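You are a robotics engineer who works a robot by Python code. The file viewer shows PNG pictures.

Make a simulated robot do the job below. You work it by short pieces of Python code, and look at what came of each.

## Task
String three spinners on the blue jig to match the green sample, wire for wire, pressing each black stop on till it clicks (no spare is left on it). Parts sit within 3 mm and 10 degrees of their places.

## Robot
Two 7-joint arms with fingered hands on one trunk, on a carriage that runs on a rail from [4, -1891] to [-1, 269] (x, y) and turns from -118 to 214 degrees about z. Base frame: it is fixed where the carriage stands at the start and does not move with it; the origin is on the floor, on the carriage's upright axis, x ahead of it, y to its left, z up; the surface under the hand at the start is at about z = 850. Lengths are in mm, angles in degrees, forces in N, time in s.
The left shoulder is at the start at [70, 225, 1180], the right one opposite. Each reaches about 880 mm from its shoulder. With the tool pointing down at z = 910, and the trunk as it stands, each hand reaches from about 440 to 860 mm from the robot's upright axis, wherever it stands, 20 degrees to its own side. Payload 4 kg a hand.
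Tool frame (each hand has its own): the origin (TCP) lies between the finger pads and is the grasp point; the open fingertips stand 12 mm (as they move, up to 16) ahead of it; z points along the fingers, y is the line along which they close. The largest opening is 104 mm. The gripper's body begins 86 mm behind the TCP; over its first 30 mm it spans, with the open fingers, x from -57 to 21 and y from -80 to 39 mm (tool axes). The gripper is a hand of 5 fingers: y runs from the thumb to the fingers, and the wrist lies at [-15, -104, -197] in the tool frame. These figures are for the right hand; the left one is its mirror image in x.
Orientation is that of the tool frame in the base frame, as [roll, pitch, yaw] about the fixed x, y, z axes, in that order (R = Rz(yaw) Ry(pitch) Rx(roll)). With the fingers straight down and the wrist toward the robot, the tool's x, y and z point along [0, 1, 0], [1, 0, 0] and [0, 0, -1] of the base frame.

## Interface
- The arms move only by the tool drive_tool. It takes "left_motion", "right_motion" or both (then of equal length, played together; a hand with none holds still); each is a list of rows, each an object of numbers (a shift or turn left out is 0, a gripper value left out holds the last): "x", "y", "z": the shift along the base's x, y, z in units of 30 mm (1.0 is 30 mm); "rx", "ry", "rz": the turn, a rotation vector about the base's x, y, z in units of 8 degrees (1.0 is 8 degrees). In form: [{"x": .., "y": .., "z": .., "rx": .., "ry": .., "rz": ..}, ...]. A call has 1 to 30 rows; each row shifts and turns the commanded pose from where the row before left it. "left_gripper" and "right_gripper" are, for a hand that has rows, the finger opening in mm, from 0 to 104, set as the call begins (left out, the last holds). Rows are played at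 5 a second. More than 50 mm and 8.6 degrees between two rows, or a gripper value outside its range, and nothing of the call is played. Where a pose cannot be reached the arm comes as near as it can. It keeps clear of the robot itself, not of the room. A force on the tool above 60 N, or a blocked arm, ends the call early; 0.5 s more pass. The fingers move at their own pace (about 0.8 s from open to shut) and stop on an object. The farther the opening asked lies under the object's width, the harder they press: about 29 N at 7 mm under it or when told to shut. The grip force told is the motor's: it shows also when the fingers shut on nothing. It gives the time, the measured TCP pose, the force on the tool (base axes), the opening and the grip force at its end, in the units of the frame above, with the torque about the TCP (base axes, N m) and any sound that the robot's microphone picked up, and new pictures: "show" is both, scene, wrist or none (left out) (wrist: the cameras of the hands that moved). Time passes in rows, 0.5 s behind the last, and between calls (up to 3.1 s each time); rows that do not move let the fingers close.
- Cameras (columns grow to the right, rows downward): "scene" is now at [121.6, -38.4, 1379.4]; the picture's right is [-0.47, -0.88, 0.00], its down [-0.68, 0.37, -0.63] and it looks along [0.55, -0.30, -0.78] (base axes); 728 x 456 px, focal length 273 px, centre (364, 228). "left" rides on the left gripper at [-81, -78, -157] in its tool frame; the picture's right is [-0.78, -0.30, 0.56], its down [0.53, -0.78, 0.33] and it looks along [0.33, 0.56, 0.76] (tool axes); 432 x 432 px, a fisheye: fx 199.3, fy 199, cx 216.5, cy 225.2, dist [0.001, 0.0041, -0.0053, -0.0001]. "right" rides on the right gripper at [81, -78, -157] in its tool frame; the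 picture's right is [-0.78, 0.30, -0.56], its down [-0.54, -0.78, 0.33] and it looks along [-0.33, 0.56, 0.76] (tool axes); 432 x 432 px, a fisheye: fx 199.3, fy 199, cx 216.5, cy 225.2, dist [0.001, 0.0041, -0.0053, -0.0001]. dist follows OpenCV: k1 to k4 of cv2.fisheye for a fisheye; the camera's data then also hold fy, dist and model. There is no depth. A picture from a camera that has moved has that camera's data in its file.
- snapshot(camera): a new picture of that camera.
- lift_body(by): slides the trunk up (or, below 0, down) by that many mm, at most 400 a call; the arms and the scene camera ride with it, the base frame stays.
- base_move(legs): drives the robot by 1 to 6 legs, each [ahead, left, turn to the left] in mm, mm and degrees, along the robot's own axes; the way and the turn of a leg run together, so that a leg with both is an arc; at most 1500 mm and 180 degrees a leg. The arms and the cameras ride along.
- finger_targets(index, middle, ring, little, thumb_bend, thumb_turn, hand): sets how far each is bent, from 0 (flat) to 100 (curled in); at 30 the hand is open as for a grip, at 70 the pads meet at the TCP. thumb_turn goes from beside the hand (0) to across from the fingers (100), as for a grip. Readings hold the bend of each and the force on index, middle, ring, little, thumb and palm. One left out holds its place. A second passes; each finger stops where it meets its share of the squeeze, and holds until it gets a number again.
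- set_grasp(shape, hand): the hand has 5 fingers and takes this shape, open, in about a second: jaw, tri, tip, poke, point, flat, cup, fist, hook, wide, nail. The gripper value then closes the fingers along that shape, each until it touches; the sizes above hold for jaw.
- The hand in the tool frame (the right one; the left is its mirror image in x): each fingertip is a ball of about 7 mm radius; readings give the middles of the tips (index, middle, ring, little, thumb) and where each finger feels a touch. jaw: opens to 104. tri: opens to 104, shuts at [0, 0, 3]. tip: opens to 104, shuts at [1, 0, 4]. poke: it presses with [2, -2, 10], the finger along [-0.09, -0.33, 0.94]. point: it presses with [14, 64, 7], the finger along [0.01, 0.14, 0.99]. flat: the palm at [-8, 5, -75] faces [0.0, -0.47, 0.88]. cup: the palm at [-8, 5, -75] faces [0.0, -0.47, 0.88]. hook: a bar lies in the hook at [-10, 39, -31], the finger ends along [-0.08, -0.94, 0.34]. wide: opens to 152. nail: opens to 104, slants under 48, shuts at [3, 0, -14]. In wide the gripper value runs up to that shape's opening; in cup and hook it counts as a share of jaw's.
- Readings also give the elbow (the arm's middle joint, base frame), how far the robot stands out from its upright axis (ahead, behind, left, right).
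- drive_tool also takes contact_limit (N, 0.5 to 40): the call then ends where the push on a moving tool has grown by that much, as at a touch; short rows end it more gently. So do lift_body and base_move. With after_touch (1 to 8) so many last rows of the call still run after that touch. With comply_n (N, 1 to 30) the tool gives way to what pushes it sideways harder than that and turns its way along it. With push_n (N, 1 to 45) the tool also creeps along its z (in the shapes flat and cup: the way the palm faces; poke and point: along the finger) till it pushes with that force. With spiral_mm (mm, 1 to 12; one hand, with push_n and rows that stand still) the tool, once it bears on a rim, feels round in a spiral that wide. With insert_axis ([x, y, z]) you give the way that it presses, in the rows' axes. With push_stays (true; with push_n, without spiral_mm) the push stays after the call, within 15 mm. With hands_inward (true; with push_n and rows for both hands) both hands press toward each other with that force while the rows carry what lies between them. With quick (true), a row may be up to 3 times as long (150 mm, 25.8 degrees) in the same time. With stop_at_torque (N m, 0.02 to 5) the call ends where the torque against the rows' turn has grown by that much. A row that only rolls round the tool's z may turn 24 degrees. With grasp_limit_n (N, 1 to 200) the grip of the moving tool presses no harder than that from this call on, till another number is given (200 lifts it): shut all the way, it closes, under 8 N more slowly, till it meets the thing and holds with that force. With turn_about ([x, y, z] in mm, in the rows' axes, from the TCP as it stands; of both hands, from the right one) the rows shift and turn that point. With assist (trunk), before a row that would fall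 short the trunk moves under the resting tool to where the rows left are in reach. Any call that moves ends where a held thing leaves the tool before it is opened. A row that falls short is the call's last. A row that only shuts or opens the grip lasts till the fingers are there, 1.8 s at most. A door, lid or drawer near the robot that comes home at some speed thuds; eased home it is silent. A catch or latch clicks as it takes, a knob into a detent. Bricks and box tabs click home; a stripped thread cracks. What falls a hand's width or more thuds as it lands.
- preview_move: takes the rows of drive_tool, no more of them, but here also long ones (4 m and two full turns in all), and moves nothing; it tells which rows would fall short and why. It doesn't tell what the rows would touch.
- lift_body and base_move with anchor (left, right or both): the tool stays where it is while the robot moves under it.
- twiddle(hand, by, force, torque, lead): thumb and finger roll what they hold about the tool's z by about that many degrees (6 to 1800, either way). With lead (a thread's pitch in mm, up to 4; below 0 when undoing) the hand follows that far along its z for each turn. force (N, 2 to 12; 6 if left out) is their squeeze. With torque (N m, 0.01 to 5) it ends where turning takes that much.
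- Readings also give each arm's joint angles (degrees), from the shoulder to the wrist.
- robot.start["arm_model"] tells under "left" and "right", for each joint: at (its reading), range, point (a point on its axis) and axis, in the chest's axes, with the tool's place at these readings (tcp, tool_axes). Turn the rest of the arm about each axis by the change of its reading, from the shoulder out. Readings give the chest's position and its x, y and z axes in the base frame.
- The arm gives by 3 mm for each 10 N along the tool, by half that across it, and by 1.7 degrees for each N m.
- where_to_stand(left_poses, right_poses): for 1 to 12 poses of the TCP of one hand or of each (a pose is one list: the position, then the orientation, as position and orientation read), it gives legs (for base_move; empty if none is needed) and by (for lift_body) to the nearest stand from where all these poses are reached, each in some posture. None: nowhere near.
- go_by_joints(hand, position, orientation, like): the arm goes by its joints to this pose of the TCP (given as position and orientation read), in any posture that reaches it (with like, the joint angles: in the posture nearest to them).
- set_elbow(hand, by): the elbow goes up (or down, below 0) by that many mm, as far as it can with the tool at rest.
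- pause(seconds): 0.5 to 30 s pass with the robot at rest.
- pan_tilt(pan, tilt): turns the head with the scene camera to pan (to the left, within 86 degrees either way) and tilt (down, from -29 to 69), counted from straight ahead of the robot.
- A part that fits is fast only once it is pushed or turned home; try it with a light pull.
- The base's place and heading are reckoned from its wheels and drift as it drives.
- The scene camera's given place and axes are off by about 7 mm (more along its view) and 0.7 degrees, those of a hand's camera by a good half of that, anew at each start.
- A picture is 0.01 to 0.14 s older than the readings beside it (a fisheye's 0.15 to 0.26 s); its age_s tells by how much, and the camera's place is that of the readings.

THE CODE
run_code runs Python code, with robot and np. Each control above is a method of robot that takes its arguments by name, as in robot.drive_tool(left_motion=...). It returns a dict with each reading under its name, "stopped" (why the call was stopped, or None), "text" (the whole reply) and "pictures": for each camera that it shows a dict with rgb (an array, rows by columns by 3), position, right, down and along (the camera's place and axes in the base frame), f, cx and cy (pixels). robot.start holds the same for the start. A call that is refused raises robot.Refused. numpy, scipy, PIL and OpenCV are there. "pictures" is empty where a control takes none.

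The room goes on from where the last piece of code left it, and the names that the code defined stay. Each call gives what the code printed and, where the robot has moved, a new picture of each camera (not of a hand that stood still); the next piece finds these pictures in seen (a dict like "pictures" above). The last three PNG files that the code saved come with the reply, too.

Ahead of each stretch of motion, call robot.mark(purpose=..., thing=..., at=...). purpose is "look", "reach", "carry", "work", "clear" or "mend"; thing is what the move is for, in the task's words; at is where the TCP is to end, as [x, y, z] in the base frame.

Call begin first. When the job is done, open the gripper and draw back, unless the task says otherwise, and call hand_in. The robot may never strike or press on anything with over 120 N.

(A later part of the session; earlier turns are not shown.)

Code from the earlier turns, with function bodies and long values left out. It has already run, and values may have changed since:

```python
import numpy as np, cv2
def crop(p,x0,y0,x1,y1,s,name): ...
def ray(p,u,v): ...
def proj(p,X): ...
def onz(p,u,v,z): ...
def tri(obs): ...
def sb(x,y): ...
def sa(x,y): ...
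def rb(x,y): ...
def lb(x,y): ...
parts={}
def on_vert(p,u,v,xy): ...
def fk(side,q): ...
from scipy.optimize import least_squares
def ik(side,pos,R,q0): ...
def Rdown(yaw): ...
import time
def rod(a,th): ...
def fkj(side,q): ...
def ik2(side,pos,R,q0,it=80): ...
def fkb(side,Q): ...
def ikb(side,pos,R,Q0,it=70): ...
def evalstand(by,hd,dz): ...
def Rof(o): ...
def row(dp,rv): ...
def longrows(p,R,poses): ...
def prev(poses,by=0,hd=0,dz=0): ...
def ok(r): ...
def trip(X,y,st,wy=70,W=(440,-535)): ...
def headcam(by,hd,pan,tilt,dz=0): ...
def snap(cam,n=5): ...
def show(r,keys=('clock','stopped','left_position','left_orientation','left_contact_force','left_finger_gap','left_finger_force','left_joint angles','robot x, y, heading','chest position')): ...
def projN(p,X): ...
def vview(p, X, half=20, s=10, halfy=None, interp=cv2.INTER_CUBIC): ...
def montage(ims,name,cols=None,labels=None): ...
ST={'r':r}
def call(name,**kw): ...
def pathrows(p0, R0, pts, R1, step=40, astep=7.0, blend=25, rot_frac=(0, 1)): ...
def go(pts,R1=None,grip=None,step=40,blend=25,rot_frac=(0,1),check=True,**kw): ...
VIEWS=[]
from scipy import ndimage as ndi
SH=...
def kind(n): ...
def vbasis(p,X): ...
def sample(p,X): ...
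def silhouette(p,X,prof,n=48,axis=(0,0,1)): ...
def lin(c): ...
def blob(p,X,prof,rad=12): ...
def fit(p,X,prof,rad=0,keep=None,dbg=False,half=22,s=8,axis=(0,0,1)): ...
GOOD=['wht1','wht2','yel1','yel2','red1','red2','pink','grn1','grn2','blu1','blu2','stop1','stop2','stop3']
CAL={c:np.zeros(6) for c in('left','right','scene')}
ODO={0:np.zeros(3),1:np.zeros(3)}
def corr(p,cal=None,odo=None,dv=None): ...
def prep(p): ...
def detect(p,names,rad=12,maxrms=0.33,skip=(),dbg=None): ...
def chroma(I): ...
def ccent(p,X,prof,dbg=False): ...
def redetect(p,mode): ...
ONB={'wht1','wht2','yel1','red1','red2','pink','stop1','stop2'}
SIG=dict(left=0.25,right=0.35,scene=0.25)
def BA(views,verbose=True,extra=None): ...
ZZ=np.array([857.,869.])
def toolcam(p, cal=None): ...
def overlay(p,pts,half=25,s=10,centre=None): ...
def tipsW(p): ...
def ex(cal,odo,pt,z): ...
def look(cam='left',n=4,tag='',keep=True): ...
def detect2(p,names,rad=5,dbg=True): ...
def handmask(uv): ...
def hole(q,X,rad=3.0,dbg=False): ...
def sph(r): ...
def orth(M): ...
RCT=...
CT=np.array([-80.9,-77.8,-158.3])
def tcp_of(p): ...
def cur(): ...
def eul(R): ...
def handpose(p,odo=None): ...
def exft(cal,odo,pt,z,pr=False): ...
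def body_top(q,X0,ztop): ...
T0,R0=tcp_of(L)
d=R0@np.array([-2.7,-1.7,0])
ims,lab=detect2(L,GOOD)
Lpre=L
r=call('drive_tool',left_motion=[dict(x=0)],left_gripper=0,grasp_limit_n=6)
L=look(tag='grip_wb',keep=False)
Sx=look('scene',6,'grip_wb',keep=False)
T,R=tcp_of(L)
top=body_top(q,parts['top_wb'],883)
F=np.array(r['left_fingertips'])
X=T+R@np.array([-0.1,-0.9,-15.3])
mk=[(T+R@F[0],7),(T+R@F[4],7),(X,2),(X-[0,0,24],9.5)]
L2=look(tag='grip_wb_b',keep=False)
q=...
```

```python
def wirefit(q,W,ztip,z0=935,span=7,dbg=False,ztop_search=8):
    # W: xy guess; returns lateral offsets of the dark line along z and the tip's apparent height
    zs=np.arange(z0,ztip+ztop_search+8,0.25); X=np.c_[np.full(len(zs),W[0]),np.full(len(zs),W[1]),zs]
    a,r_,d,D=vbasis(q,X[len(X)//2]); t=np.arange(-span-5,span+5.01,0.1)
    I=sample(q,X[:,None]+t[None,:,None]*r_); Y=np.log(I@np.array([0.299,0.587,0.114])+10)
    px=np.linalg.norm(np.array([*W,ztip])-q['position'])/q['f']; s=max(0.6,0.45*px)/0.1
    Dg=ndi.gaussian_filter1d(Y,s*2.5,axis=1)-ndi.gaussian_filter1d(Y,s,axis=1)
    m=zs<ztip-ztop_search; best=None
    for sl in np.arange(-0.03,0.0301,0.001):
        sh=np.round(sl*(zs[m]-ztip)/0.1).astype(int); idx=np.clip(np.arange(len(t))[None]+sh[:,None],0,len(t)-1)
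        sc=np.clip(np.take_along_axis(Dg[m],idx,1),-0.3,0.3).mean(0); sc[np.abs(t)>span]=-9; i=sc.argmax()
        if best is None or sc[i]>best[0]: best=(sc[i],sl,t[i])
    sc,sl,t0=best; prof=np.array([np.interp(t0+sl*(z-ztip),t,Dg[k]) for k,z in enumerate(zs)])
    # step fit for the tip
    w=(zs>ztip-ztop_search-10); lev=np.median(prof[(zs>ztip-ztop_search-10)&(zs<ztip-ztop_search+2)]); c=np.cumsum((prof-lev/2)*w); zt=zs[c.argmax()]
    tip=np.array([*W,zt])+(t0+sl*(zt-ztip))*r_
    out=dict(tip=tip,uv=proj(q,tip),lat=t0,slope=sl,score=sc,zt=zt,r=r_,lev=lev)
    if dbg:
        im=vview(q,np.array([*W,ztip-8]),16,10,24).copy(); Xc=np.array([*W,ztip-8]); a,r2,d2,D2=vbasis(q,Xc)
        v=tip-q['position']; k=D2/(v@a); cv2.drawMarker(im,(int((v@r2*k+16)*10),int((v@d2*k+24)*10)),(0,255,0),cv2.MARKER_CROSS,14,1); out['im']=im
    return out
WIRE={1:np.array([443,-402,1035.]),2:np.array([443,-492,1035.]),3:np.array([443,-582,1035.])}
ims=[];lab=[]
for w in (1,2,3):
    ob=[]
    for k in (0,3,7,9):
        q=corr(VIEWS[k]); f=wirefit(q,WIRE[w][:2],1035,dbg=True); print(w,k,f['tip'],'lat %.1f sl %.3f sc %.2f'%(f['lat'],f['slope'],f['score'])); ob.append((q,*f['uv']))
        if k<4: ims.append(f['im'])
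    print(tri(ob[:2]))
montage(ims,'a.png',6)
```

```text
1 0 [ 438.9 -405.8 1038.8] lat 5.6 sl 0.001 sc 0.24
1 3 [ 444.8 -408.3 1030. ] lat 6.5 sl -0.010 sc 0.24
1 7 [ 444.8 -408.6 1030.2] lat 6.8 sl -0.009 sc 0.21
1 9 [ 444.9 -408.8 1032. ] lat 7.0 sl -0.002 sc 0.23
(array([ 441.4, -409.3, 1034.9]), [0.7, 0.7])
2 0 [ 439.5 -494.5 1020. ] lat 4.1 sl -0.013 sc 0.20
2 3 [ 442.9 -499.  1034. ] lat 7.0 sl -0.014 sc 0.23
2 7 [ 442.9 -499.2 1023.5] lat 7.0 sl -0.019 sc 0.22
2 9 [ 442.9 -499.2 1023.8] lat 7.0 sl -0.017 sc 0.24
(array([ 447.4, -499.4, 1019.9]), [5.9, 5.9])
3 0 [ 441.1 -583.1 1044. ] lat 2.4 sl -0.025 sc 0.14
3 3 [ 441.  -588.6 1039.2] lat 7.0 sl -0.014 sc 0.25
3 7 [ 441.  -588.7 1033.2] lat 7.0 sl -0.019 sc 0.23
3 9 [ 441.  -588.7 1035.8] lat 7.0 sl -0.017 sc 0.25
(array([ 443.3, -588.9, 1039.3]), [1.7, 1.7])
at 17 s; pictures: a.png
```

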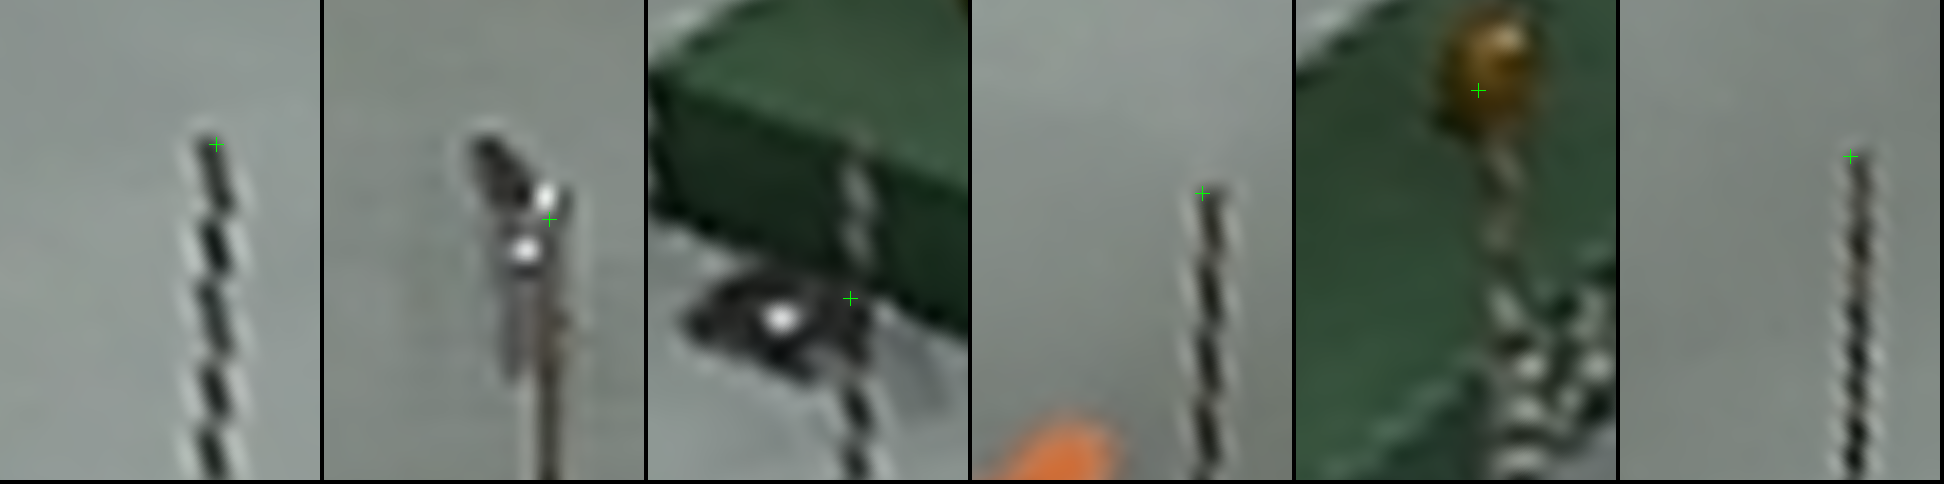

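```python
WIRE={1:np.array([441.5,-409.5,1037.]),2:np.array([441.5,-499.5,1037.]),3:np.array([441.5,-589.5,1037.])}
def go(pts,R1=None,grip=None,step=40,blend=25,rot_frac=(0,1),check=True,still=2,quiet=False,**kw):
    p0,R0=cur()
    if R1 is None: R1=R0
    elif np.isscalar(R1): R1=Rdown(R1)
    rows=pathrows(p0,R0,pts,R1,step,blend=blend,rot_frac=rot_frac)
    if check:
        s=robot.preview_move(left_motion=rows).get('left hand would fall short')
        if s: raise RuntimeError('short: '+s)
    if grip is not None: kw['left_gripper']=grip
    r=call('drive_tool',left_motion=rows+[dict(x=0)]*still,**kw); brief(r); return r
def brief(r):
    print('t',r['clock'],'stop',r['stopped'],'pos',r['left_position'],r['left_orientation'],'F',r['left_contact_force'],r.get('left_mean force'),'gap',r['left_finger_gap'],r['left_finger_force'],'touch',r.get('left_touch'),'q',np.round(r['left_joint angles']))
    for ln in r['text'].split('\n'):
        if not ln.startswith(('left_','right_','clock','trunk','robot x','stands','chest','head','left joints','right joints')): print('  >>',ln)
robot.mark(purpose='carry',thing='white body',at=[441.5,-589.5,1060])
p0,R0=cur()
r=go([p0+[0,0,60],(450,-100,1040),(475,-400,1105)],97,step=42,blend=45,rot_frac=(0.15,0.95))
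L=look(tag='way2'); T,R=tcp_of(L); print(T,eul(R))
ims,lab=detect2(L,GOOD); print(lab)
crop(L,170,150,432,432,4,'a.png')
```

```text
t 21.2 stop None pos [474.1, -401.6, 1106.9] [-179.9, 0.2, 97.2] F [-0.1, 0.7, 0.0] [-0.27, -0.13, 0.26] gap 9.9 6.5 touch [[-1.5, 7.2, 5.0], None, None, None, [-1.2, -8.2, 4.1]] q [  98.   30.  -75.  119. -112.  102.  -96.]
[ 474.5 -400.7 1106.1] [-179.9    0.2   97.4]
['wht2 0.16 X', 'yel2 177', 'red2 138', 'pink 173', 'grn1 152', 'grn2 149', 'blu1 137', 'blu2 138', 'stop1 0.14', 'stop2 0.12', 'stop3 0.10']
at 21 s; pictures: scene, left, a.png
```

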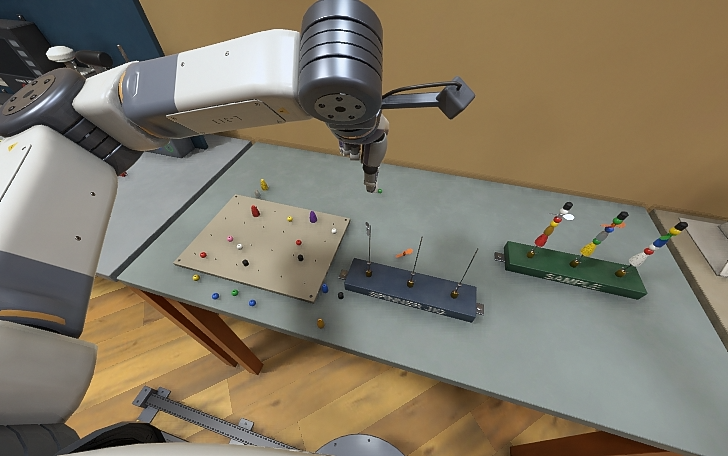

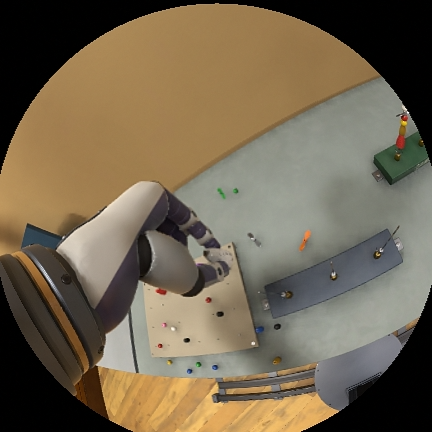

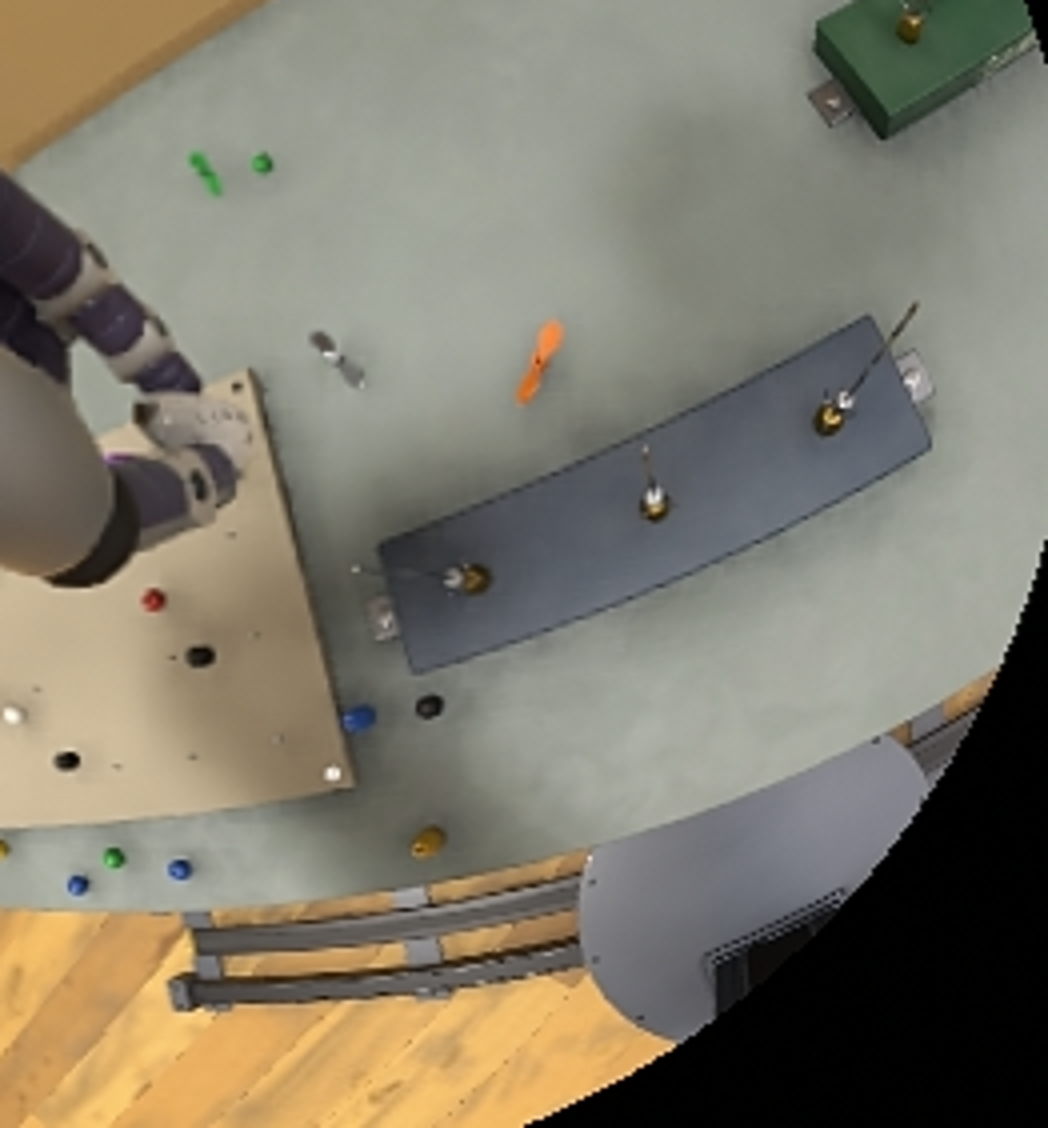

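```python
def tcam(p):
    # the same picture, with the (calibrated) camera given in the tool frame, z flipped to point up
    cal=CAL['left']; Fz=np.diag([1.,-1,-1])
    pos=CT+RCT@cal[:3]; Rc=RCT@cv2.Rodrigues(np.radians(cal[3:]))[0]
    q=dict(p); q.update(position=Fz@pos,right=Fz@Rc[:,0],down=Fz@Rc[:,1],along=Fz@Rc[:,2]); return q
FZ=np.array([1.,-1,-1])
def tview(p,c=(0,0,2),half=25,s=10,marks=(),grid=False):
    q=tcam(p); X=np.array(c,float)*FZ; im=vview(q,X,half,s).copy(); a,r_,d,D=vbasis(q,X)
    for Y,rad in marks:
        v=np.array(Y)*FZ-q['position']; k=D/(v@a); cv2.circle(im,(int((v@r_*k+half)*s*8),int((v@d*k+half)*s*8)),int(rad*k*s*8),(0,255,0),1,cv2.LINE_AA,3)
    return im
mk=[((0,0,-15),0.3),((0,0,9),9.5)]
L3=look(tag='way2b',keep=False)
montage([tview(Lpre,marks=mk),tview(L2,marks=mk),tview(L3,marks=mk)],'a.png')
print(ST['r']['left_fingertips'],ST['r']['left_finger forces'])
for p in (L,L3):
    q=corr(p); print(tcp_of(p)[0],[ (n,ccent(q,parts[n],SH['bead'])['uv'].round(2).tolist()) for n in ('red2','grn1','blu1')])
```

```text
[[-0.6, 10.9, 3.6], [8.8, -2.1, -58.5], [24.6, -3.3, -65.3], [37.1, -6.4, -69.8], [-1.2, -13.6, 2.9]] [5.9, 0.0, 0.0, 0.0, 5.9, 0.1]
[ 474.5 -400.7 1106.1] [('red2', [159.51, 345.51]), ('grn1', [234.91, 190.49]), ('blu1', [214.38, 367.2])]
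[ 474.5 -400.7 1106.1] [('red2', [159.52, 345.5]), ('grn1', [234.9, 190.5]), ('blu1', [214.38, 367.19])]
at 21 s; pictures: a.png
```

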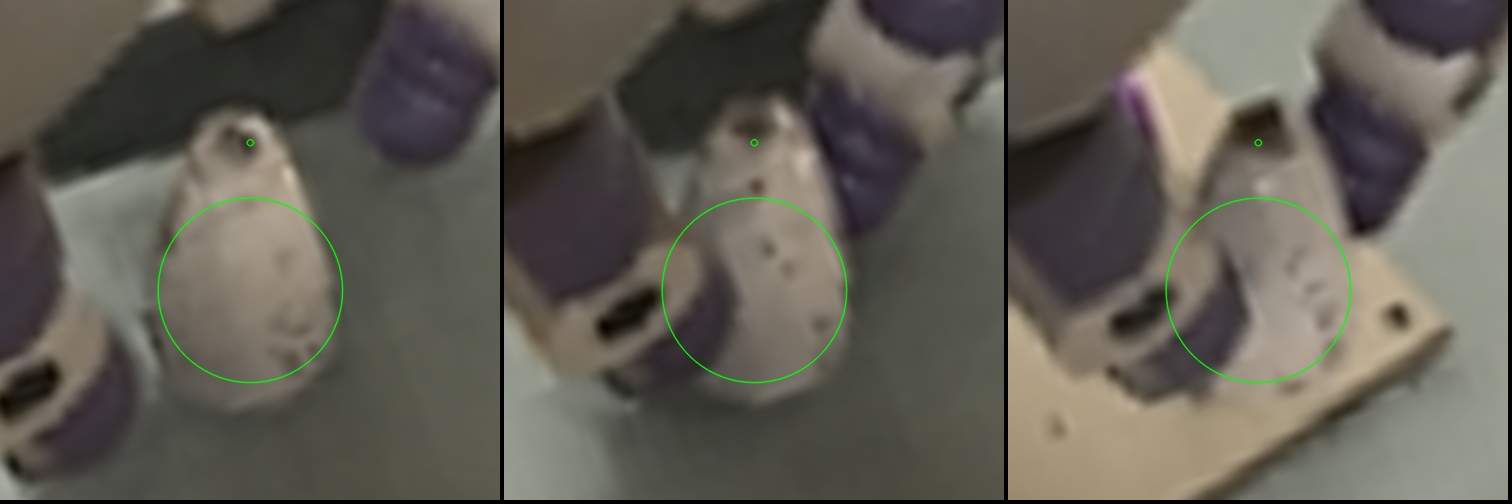

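```python
Lw=L
r=go([(445,-570,1095),(441.5,-589.5,1076)],88,step=40,blend=20)
L=look(tag='hov_w3'); Sx=look('scene',6,'hov_w3',keep=False); T,R=tcp_of(L); print(T,eul(R))
ims,lab=detect2(L,GOOD); print(lab)
ims=[]
for p in (Lw,L):
    for w in (1,2,3):
        ims.append(overlay(p,[(WIRE[w],0.4)],15,12))
montage(ims,'a.png',3)
montage([tview(L,c=(0,0,15),half=40,s=10,marks=mk),vview(corr(Sx),WIRE[3]+[0,0,20],40,10)],'b.png')
```

```text
t 23.0 stop None pos [440.4, -590.0, 1077.4] [-180.0, 0.1, 87.9] F [0.5, -0.9, 0.1] [-0.1, -0.1, -0.39] gap 10.0 5.8 touch [[-1.2, 7.4, 5.1], None, None, None, [-0.2, -8.5, 4.5]] q [ 104.    1.  -85.  107. -112.   95.  -84.]
[ 441.2 -590.7 1078.2] [180.    0.2  88. ]
['wht2 0.27 X', 'yel2 182', 'red1 130', 'red2 152', 'pink 181', 'grn2 151', 'blu1 143', 'blu2 141', 'stop1 0.10', 'stop2 0.12', 'stop3 0.13']
at 23 s; pictures: scene, left, a.png, b.png
```

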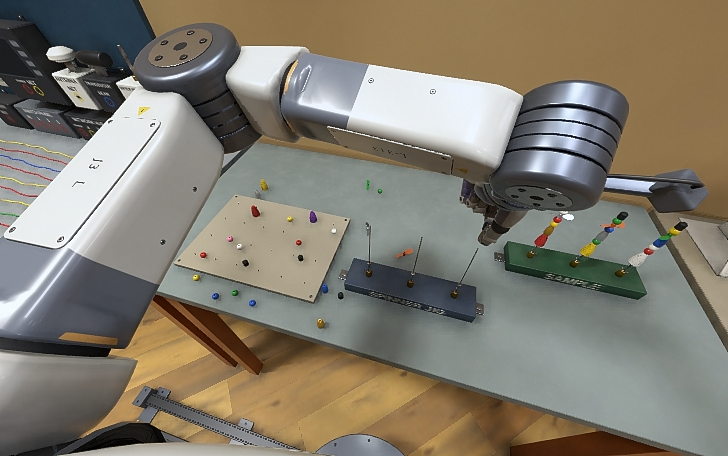

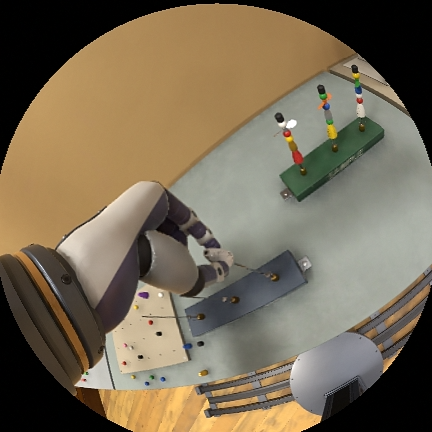

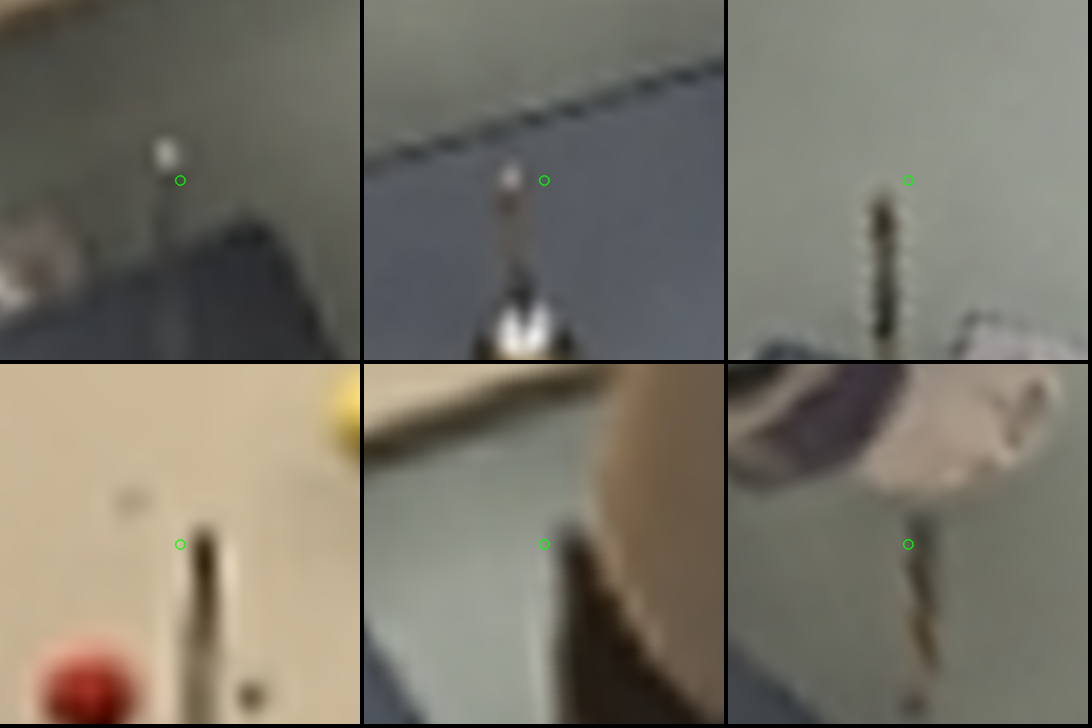

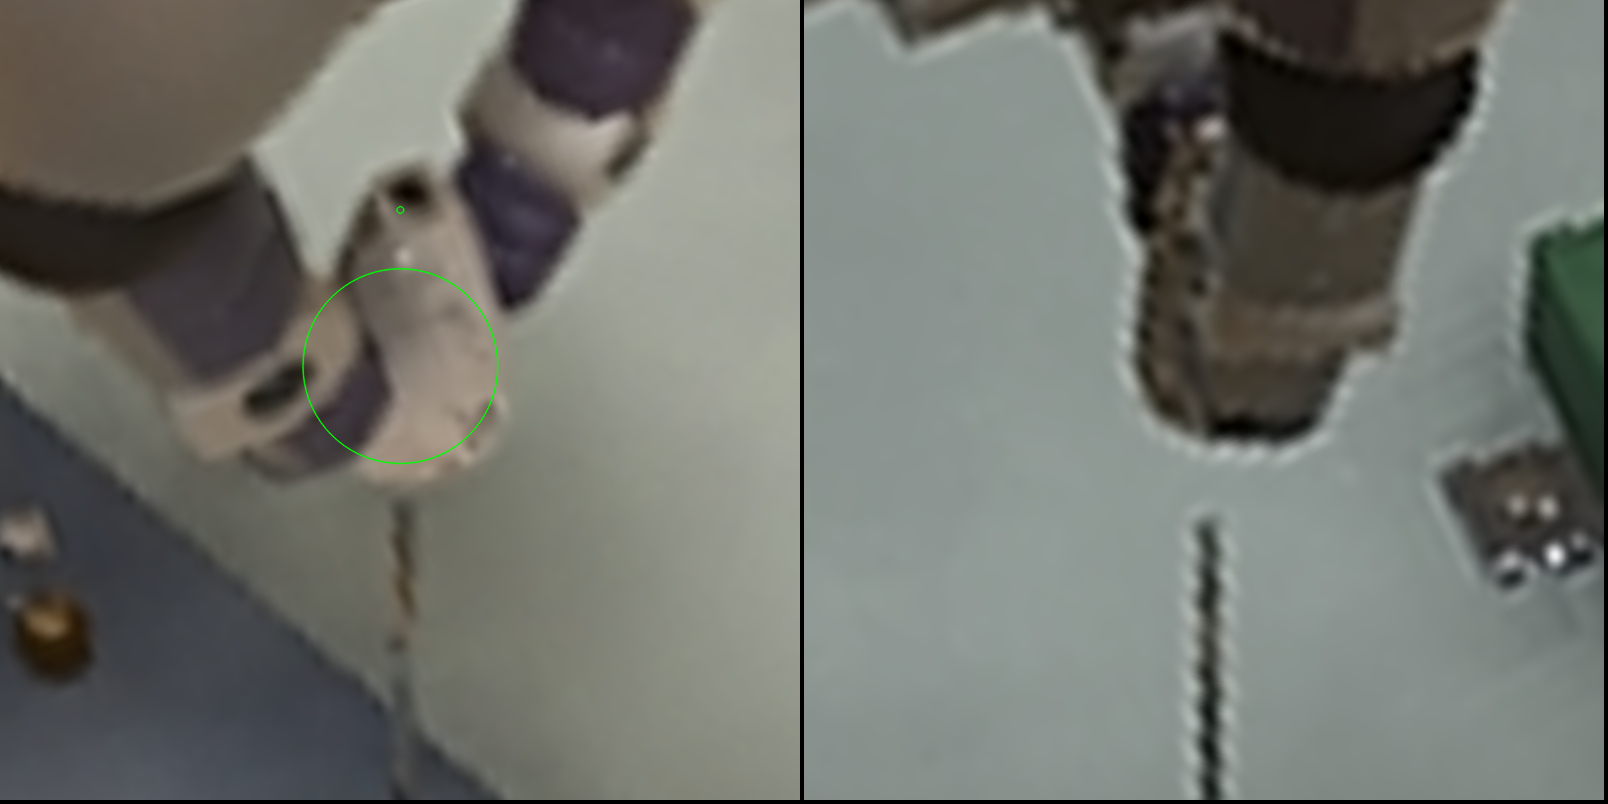

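```python
def from_view(p,Xc,lat,down):
    q=corr(p); a,r_,d,D=vbasis(q,Xc); return proj(q,np.array(Xc)+lat*r_+down*d)
Lw['obs']['tip1']=from_view(Lw,WIRE[1],-1.1,-2.2); Lw['obs']['tip2']=from_view(Lw,WIRE[2],-2.75,-0.2); Lw['obs']['tip3']=from_view(Lw,WIRE[3],-2.15,1.9)
L['obs']['tip1']=from_view(L,WIRE[1],1.9,-0.6); L['obs']['tip3']=from_view(L,WIRE[3],1.15,-1.7)
ims=[]
for k in (0,3,7,9):
    p=VIEWS[k]; q=corr(p)
    for w in (1,2,3):
        if (k==0 and w>1) or (k>0 and w==1): continue
        f=wirefit(q,WIRE[w][:2],1037,span=4,dbg=True); a,r_,d,D=vbasis(q,f['tip']); uv=proj(q,f['tip']+0.7*d); print(k,w,f['tip'],f['slope'].round(3)); ims.append(f['im'])
        if k<4: p['obs']['tip%d'%w]=uv
montage(ims,'a.png')
for w in (1,2,3): parts['tip%d'%w]=WIRE[w].copy()
import inspect
POSESIG=np.array([.5,.5,.5,.1,.1,.1])
def BA(views,verbose=True,extra=None,fixcal=False):
    names=sorted({n for p in views for n in p['obs']}); cams=list(CAL); stands=[s for s in ODO if s!=1]
    views=[p for p in views if p['obs']]
    x0=np.r_[np.concatenate([CAL[c] for c in cams]),np.concatenate([ODO[s] for s in stands]),np.concatenate([p['dv'] for p in views]),np.concatenate([parts[n] for n in names]),ZZ]
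    def unpack(x):
        cal={c:x[6*k:6*k+6] for k,c in enumerate(cams)}; i=18
        odo={s:x[i+3*k:i+3*k+3] for k,s in enumerate(stands)}; odo[1]=np.zeros(3); i+=3*len(stands)
        dv=x[i:i+6*len(views)].reshape(-1,6); i+=6*len(views)
        return cal,odo,dv,dict(zip(names,x[i:-2].reshape(-1,3))),x[-2:]
    lite=[{k:p[k] for k in('position','right','down','along','f','cx','cy','fy','dist','model','cam','stand','r') if k in p} for p in views]
    def f(x,full=False):
        cal,odo,dv,pt,z=unpack(x); R=[]; det=[]
        for p,pl,d in zip(views,lite,dv):
            q=corr(pl,cal[p['cam']],odo[p['stand']],d); ns=list(p['obs'])
            e=projN(q,np.array([pt[n] for n in ns]))-np.array([p['obs'][n] for n in ns]); det.append((p,ns,e))
            sg=np.array([SIG[p['cam']]*(1.8 if n[:3] in('wht','pin','tip','top') else 1) for n in ns])[:,None]
            e=e/sg; m=np.linalg.norm(e,axis=1)[:,None]; R.append((e/np.sqrt(np.sqrt(1+(m/2)**2))).ravel())
            R.append(d/POSESIG/p.get('loose',1))
        for c in cams: R.append(cal[c]/(np.array([5,5,7,.5,.5,.5]) if c=='scene' else np.array([4,4,4,.3,.3,.3])))
        for s in stands: R.append(odo[s]/np.array([5,8,.6]))
        for n in names:
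            if kind(n)=='bead' and n in GOOD: R.append([(pt[n][2]-z[1 if n in ONB else 0])/0.1])
            R.append((pt[n]-parts[n])/200)
        R.append((z-[857,869])/20)
        if extra: R.append(extra(cal,odo,pt,z))
        return det if full else np.concatenate(R)
    s=least_squares(f,x0,x_scale=1.0,max_nfev=12); cal,odo,dv,pt,z=unpack(s.x)
    CAL.update(cal); ODO.update(odo); parts.update(pt); ZZ[:]=z
    for p,d in zip(views,dv): p['dv']=d
    cov=np.linalg.pinv(s.jac.T@s.jac); sd=np.sqrt(np.diag(cov))
    if verbose:
        with np.printoptions(precision=2):
            print('cost',2*s.cost,len(s.fun)-len(x0),'Z',ZZ,sd[-2:])
            for k,c in enumerate(cams): print(c,CAL[c],sd[6*k:6*k+6])
            print(ODO)
            if verbose>0.9:
              for p,ns,e in f(s.x,True): print(p['cam'],p['tag'],len(ns),'rms',np.sqrt((e**2).mean()).round(2),p['dv'],[(n,float(np.linalg.norm(x).round(1))) for n,x in zip(ns,e) if np.linalg.norm(x)>0.7])
for k in (6,8,10,11,12): VIEWS[k]['loose']=2
VIEWS[12]['obs']['top_wb']=hole(corr(VIEWS[12]),(332,113,883),4)['uv']
SIG.update(left=0.2,scene=0.2,right=0.3)
t=time.time(); BA(VIEWS,extra=exft); exft(CAL,ODO,parts,ZZ,True); print(time.time()-t)
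for n in ('tip1','tip2','tip3','top_wb'): print(n,parts[n])
T,R=handpose(L); print(T,R.T@(parts['tip3']-T))
```

```text
0 1 [ 441.7 -409.3 1035. ] 0.004
3 2 [ 441.5 -499.8 1035.8] -0.001
3 3 [ 441.4 -589.9 1038.5] 0.001
7 2 [ 441.5 -500.3 1036.5] 0.003
7 3 [ 441.3 -590.3 1036. ] 0.001
9 2 [ 441.5 -500.2 1037. ] 0.003
9 3 [ 441.3 -590.1 1036. ] 0.0
cost 73.50429128372855 261 Z [856.66 868.64] [0.94 0.98]
left [ 3.48  4.94  2.39 -0.16  0.04 -0.14] [1.07 0.79 1.03 0.08 0.1  0.09]
right [ 3.29 -1.46  1.91  0.01  0.32 -0.15] [2.19 2.48 1.94 0.19 0.21 0.17]
scene [ 8.12 -1.41 -1.77 -0.24 -0.06 -0.28] [0.91 1.25 1.17 0.12 0.11 0.09]
{0: array([1.02, 0.54, 0.14]), 1: array([0., 0., 0.])}
scene start 14 rms 0.14 [-0.09 -0.07  0.17 -0.06  0.01 -0.04] []
left start 12 rms 0.23 [ 0.02  0.04 -0.3   0.06 -0.01 -0.01] [('wht2', 1.0)]
right start 10 rms 0.11 [ 0.08  0.04  0.1   0.02 -0.04  0.01] []
scene stand1 15 rms 0.11 [-0.02  0.15 -0.16 -0.03 -0.03  0.09] []
left stand1 12 rms 0.12 [ 0.04  0.25 -0.16  0.03 -0.02  0.02] []
right stand1 1 rms 0.13 [-0.03 -0.08 -0.09 -0.06  0.02 -0.01] []
left way1 12 rms 0.24 [-0.21  1.22 -0.2   0.07 -0.06  0.07] [('wht2', 1.0)]
left hov_wb 4 rms 0.18 [ 0.06 -0.7   0.95 -0.12 -0.   -0.07] []
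left at_wb 5 rms 0.05 [ 0.94  0.62  0.61 -0.    0.04 -0.03] []
left hov_wb2 5 rms 0.12 [-0.16  0.61  0.91 -0.07 -0.05 -0.07] []
left at_wb2 4 rms 0.08 [-0.6  -0.07 -0.29 -0.04 -0.05  0.1 ] []
left way2 13 rms 0.11 [ 0.45 -0.77  0.01 -0.08 -0.02 -0.04] []
left hov_w3 12 rms 0.13 [-0.46  0.02 -0.13  0.03  0.04  0.03] []
0 0 lat -0.62 down -0.36
0 3 lat -0.34 down -1.30
0 4 lat 0.09 down -1.27
3 2 lat -0.84 down -0.61
3 3 lat -0.24 down -1.50
3 4 lat 0.42 down -1.55
7 0 lat 1.83 down -0.72
7 4 lat 0.35 down 1.35
9 0 lat 0.47 down -2.17
9 4 lat -0.99 down -0.77
4 0 lat -0.35 down -1.55
6 0 lat 0.41 down -0.91
8 0 lat 0.58 down -1.26
5.742826223373413
tip1 [ 441.9 -408.  1035.2]
tip2 [ 443.1 -498.9 1033. ]
tip3 [ 443.  -589.2 1035.6]
top_wb [331.7 111.7 883. ]
[ 440.7 -590.7 1078.1] [ 1.7  2.3 42.4]
at 23 s; pictures: none, as the robot has not moved
```

```python
Tp,Rp=handpose(Lpre); B0=Rp.T@(parts['top_wb']-Tp); print('top in tool at pick',B0,'table z in tool',Tp[2]-849.9)
def edges(q,X,c,N,w=1.5):
    a,r_,d,D=vbasis(q,X); t=np.linspace(-w,w,41); pts=c[:,None]+N[:,None]*t[None,:,None]
    I=sample(q,X+pts[...,0,None]*r_+pts[...,1,None]*d); G=np.linalg.norm(np.gradient(I,axis=1),axis=-1); G2=G**4
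    return (G2*t).sum(1)/G2.sum(1),G.max(1)
# fit the profile (height 33, origin at the base) on the unhidden view
hs=np.array([0,2,5,9,14,20,26,30,33.]); 
def prof_of(rs): return np.c_[rs,hs]
rs=np.array([7.5,8.6,9.3,9.4,9.0,8.0,6.4,5.0,3.8])
qp=tcam(Lpre); Xb=np.array([B0[0],B0[1],B0[2]+33])*FZ
ims=[]
f=fit(qp,Xb,prof_of(rs),dbg=True,half=26,s=12); print('pre',f['X']*FZ,f['rms'],f['dil']); ims.append(f['im'])
h=hole(qp,B0*FZ,3); print('pre hole',onz(qp,*h['uv'],-B0[2])*FZ, 'base',onz(qp,*f['uv'],Xb[2])*FZ)
qn=tcam(L); h=hole(qn,B0*FZ,4); print('now hole',onz(qn,*h['uv'],-B0[2])*FZ)
kp=lambda W,c,N:((N[:,0]>-0.45)&(c[:,1]>-7))*1.0
f0=fit(qp,Xb,prof_of(rs),keep=kp); print('pre base',onz(qp,*f0['uv'],Xb[2])*FZ,f0['dil'])
f=fit(qn,Xb+[1,-1,0],prof_of(rs),keep=kp,dbg=True,half=26,s=12); print('now base',onz(qn,*f['uv'],Xb[2])*FZ,f['dil'],f['rms']); ims.append(f['im'])
montage(ims,'a.png')
```

```text
top in tool at pick [ -1.1  -2.1 -15.6] table z in tool 17.552986453205563
pre [-0.8 -2.9 17.7] 0.39733089475079875 0.10112441769095763
pre hole [ -1.1  -2.  -15.6] base [-0.9 -3.  17.4]
now hole [ -0.4   0.7 -15.6]
pre base [-1.3 -2.6 17.4] 0.03458846988987153
now base [-1.2 -1.7 17.4] -0.03480791608339621 0.5926565885225139
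at 23 s; pictures: a.png
```

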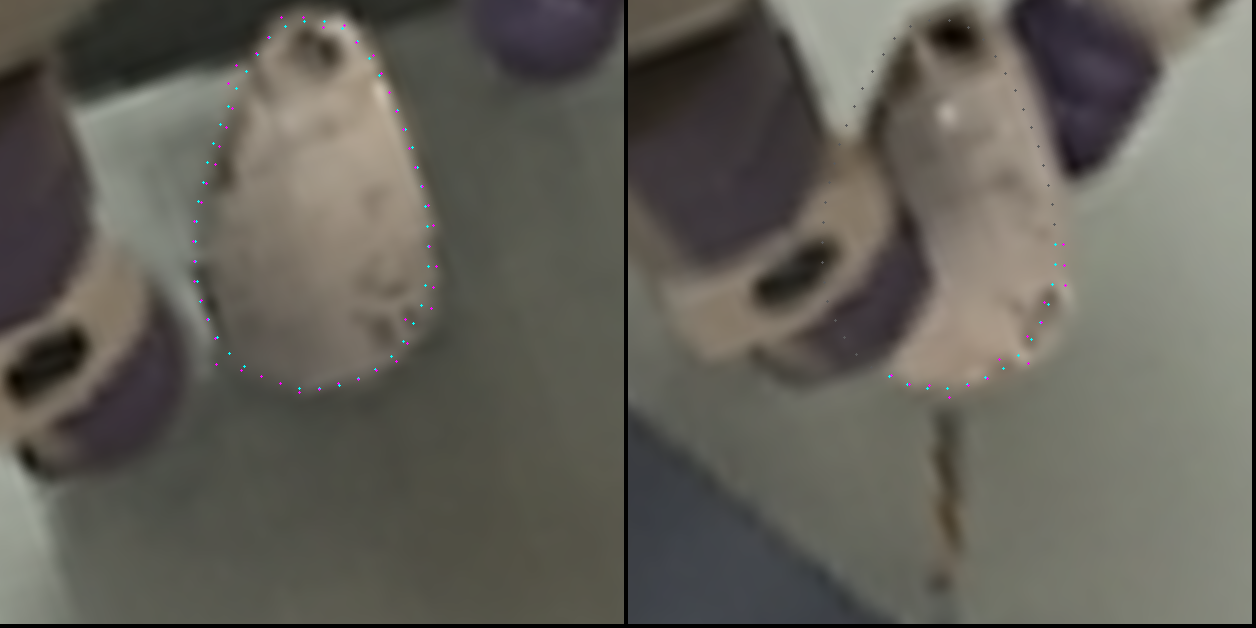

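```python
def ortho(p,x0,x1,y0,y1,z,s=4):
    q=corr(p); gy,gx=np.meshgrid(y1-(np.arange(int((y1-y0)*s))+0.5)/s,x1-(np.arange(int((x1-x0)*s))+0.5)/s)
    uv=projN(q,np.stack([gx,gy,np.full_like(gx,z)],-1)).astype(np.float32)
    im=cv2.remap(p['rgb'],uv[...,0],uv[...,1],cv2.INTER_CUBIC)
    for x in range(int(np.ceil(x0/20))*20,int(x1),20): cv2.putText(im,str(x),(0,int((x1-x)*s)+4),0,0.35,(255,255,0)); cv2.line(im,(24,int((x1-x)*s)),(32,int((x1-x)*s)),(255,255,0))
    for y in range(int(np.ceil(y0/20))*20,int(y1),20): cv2.putText(im,str(y),(int((y1-y)*s)-14,10),0,0.35,(255,255,0)); cv2.line(im,(int((y1-y)*s),12),(int((y1-y)*s),20),(255,255,0))
    return im
montage([ortho(p,385,495,-660,-340,875) for p in (Lw,L,VIEWS[3])],'a.png',1)
montage([ortho(p,535,655,-1010,-680,875) for p in (L,VIEWS[3],VIEWS[5])],'b.png',1)
```

```text
at 23 s; pictures: a.png, b.png
```

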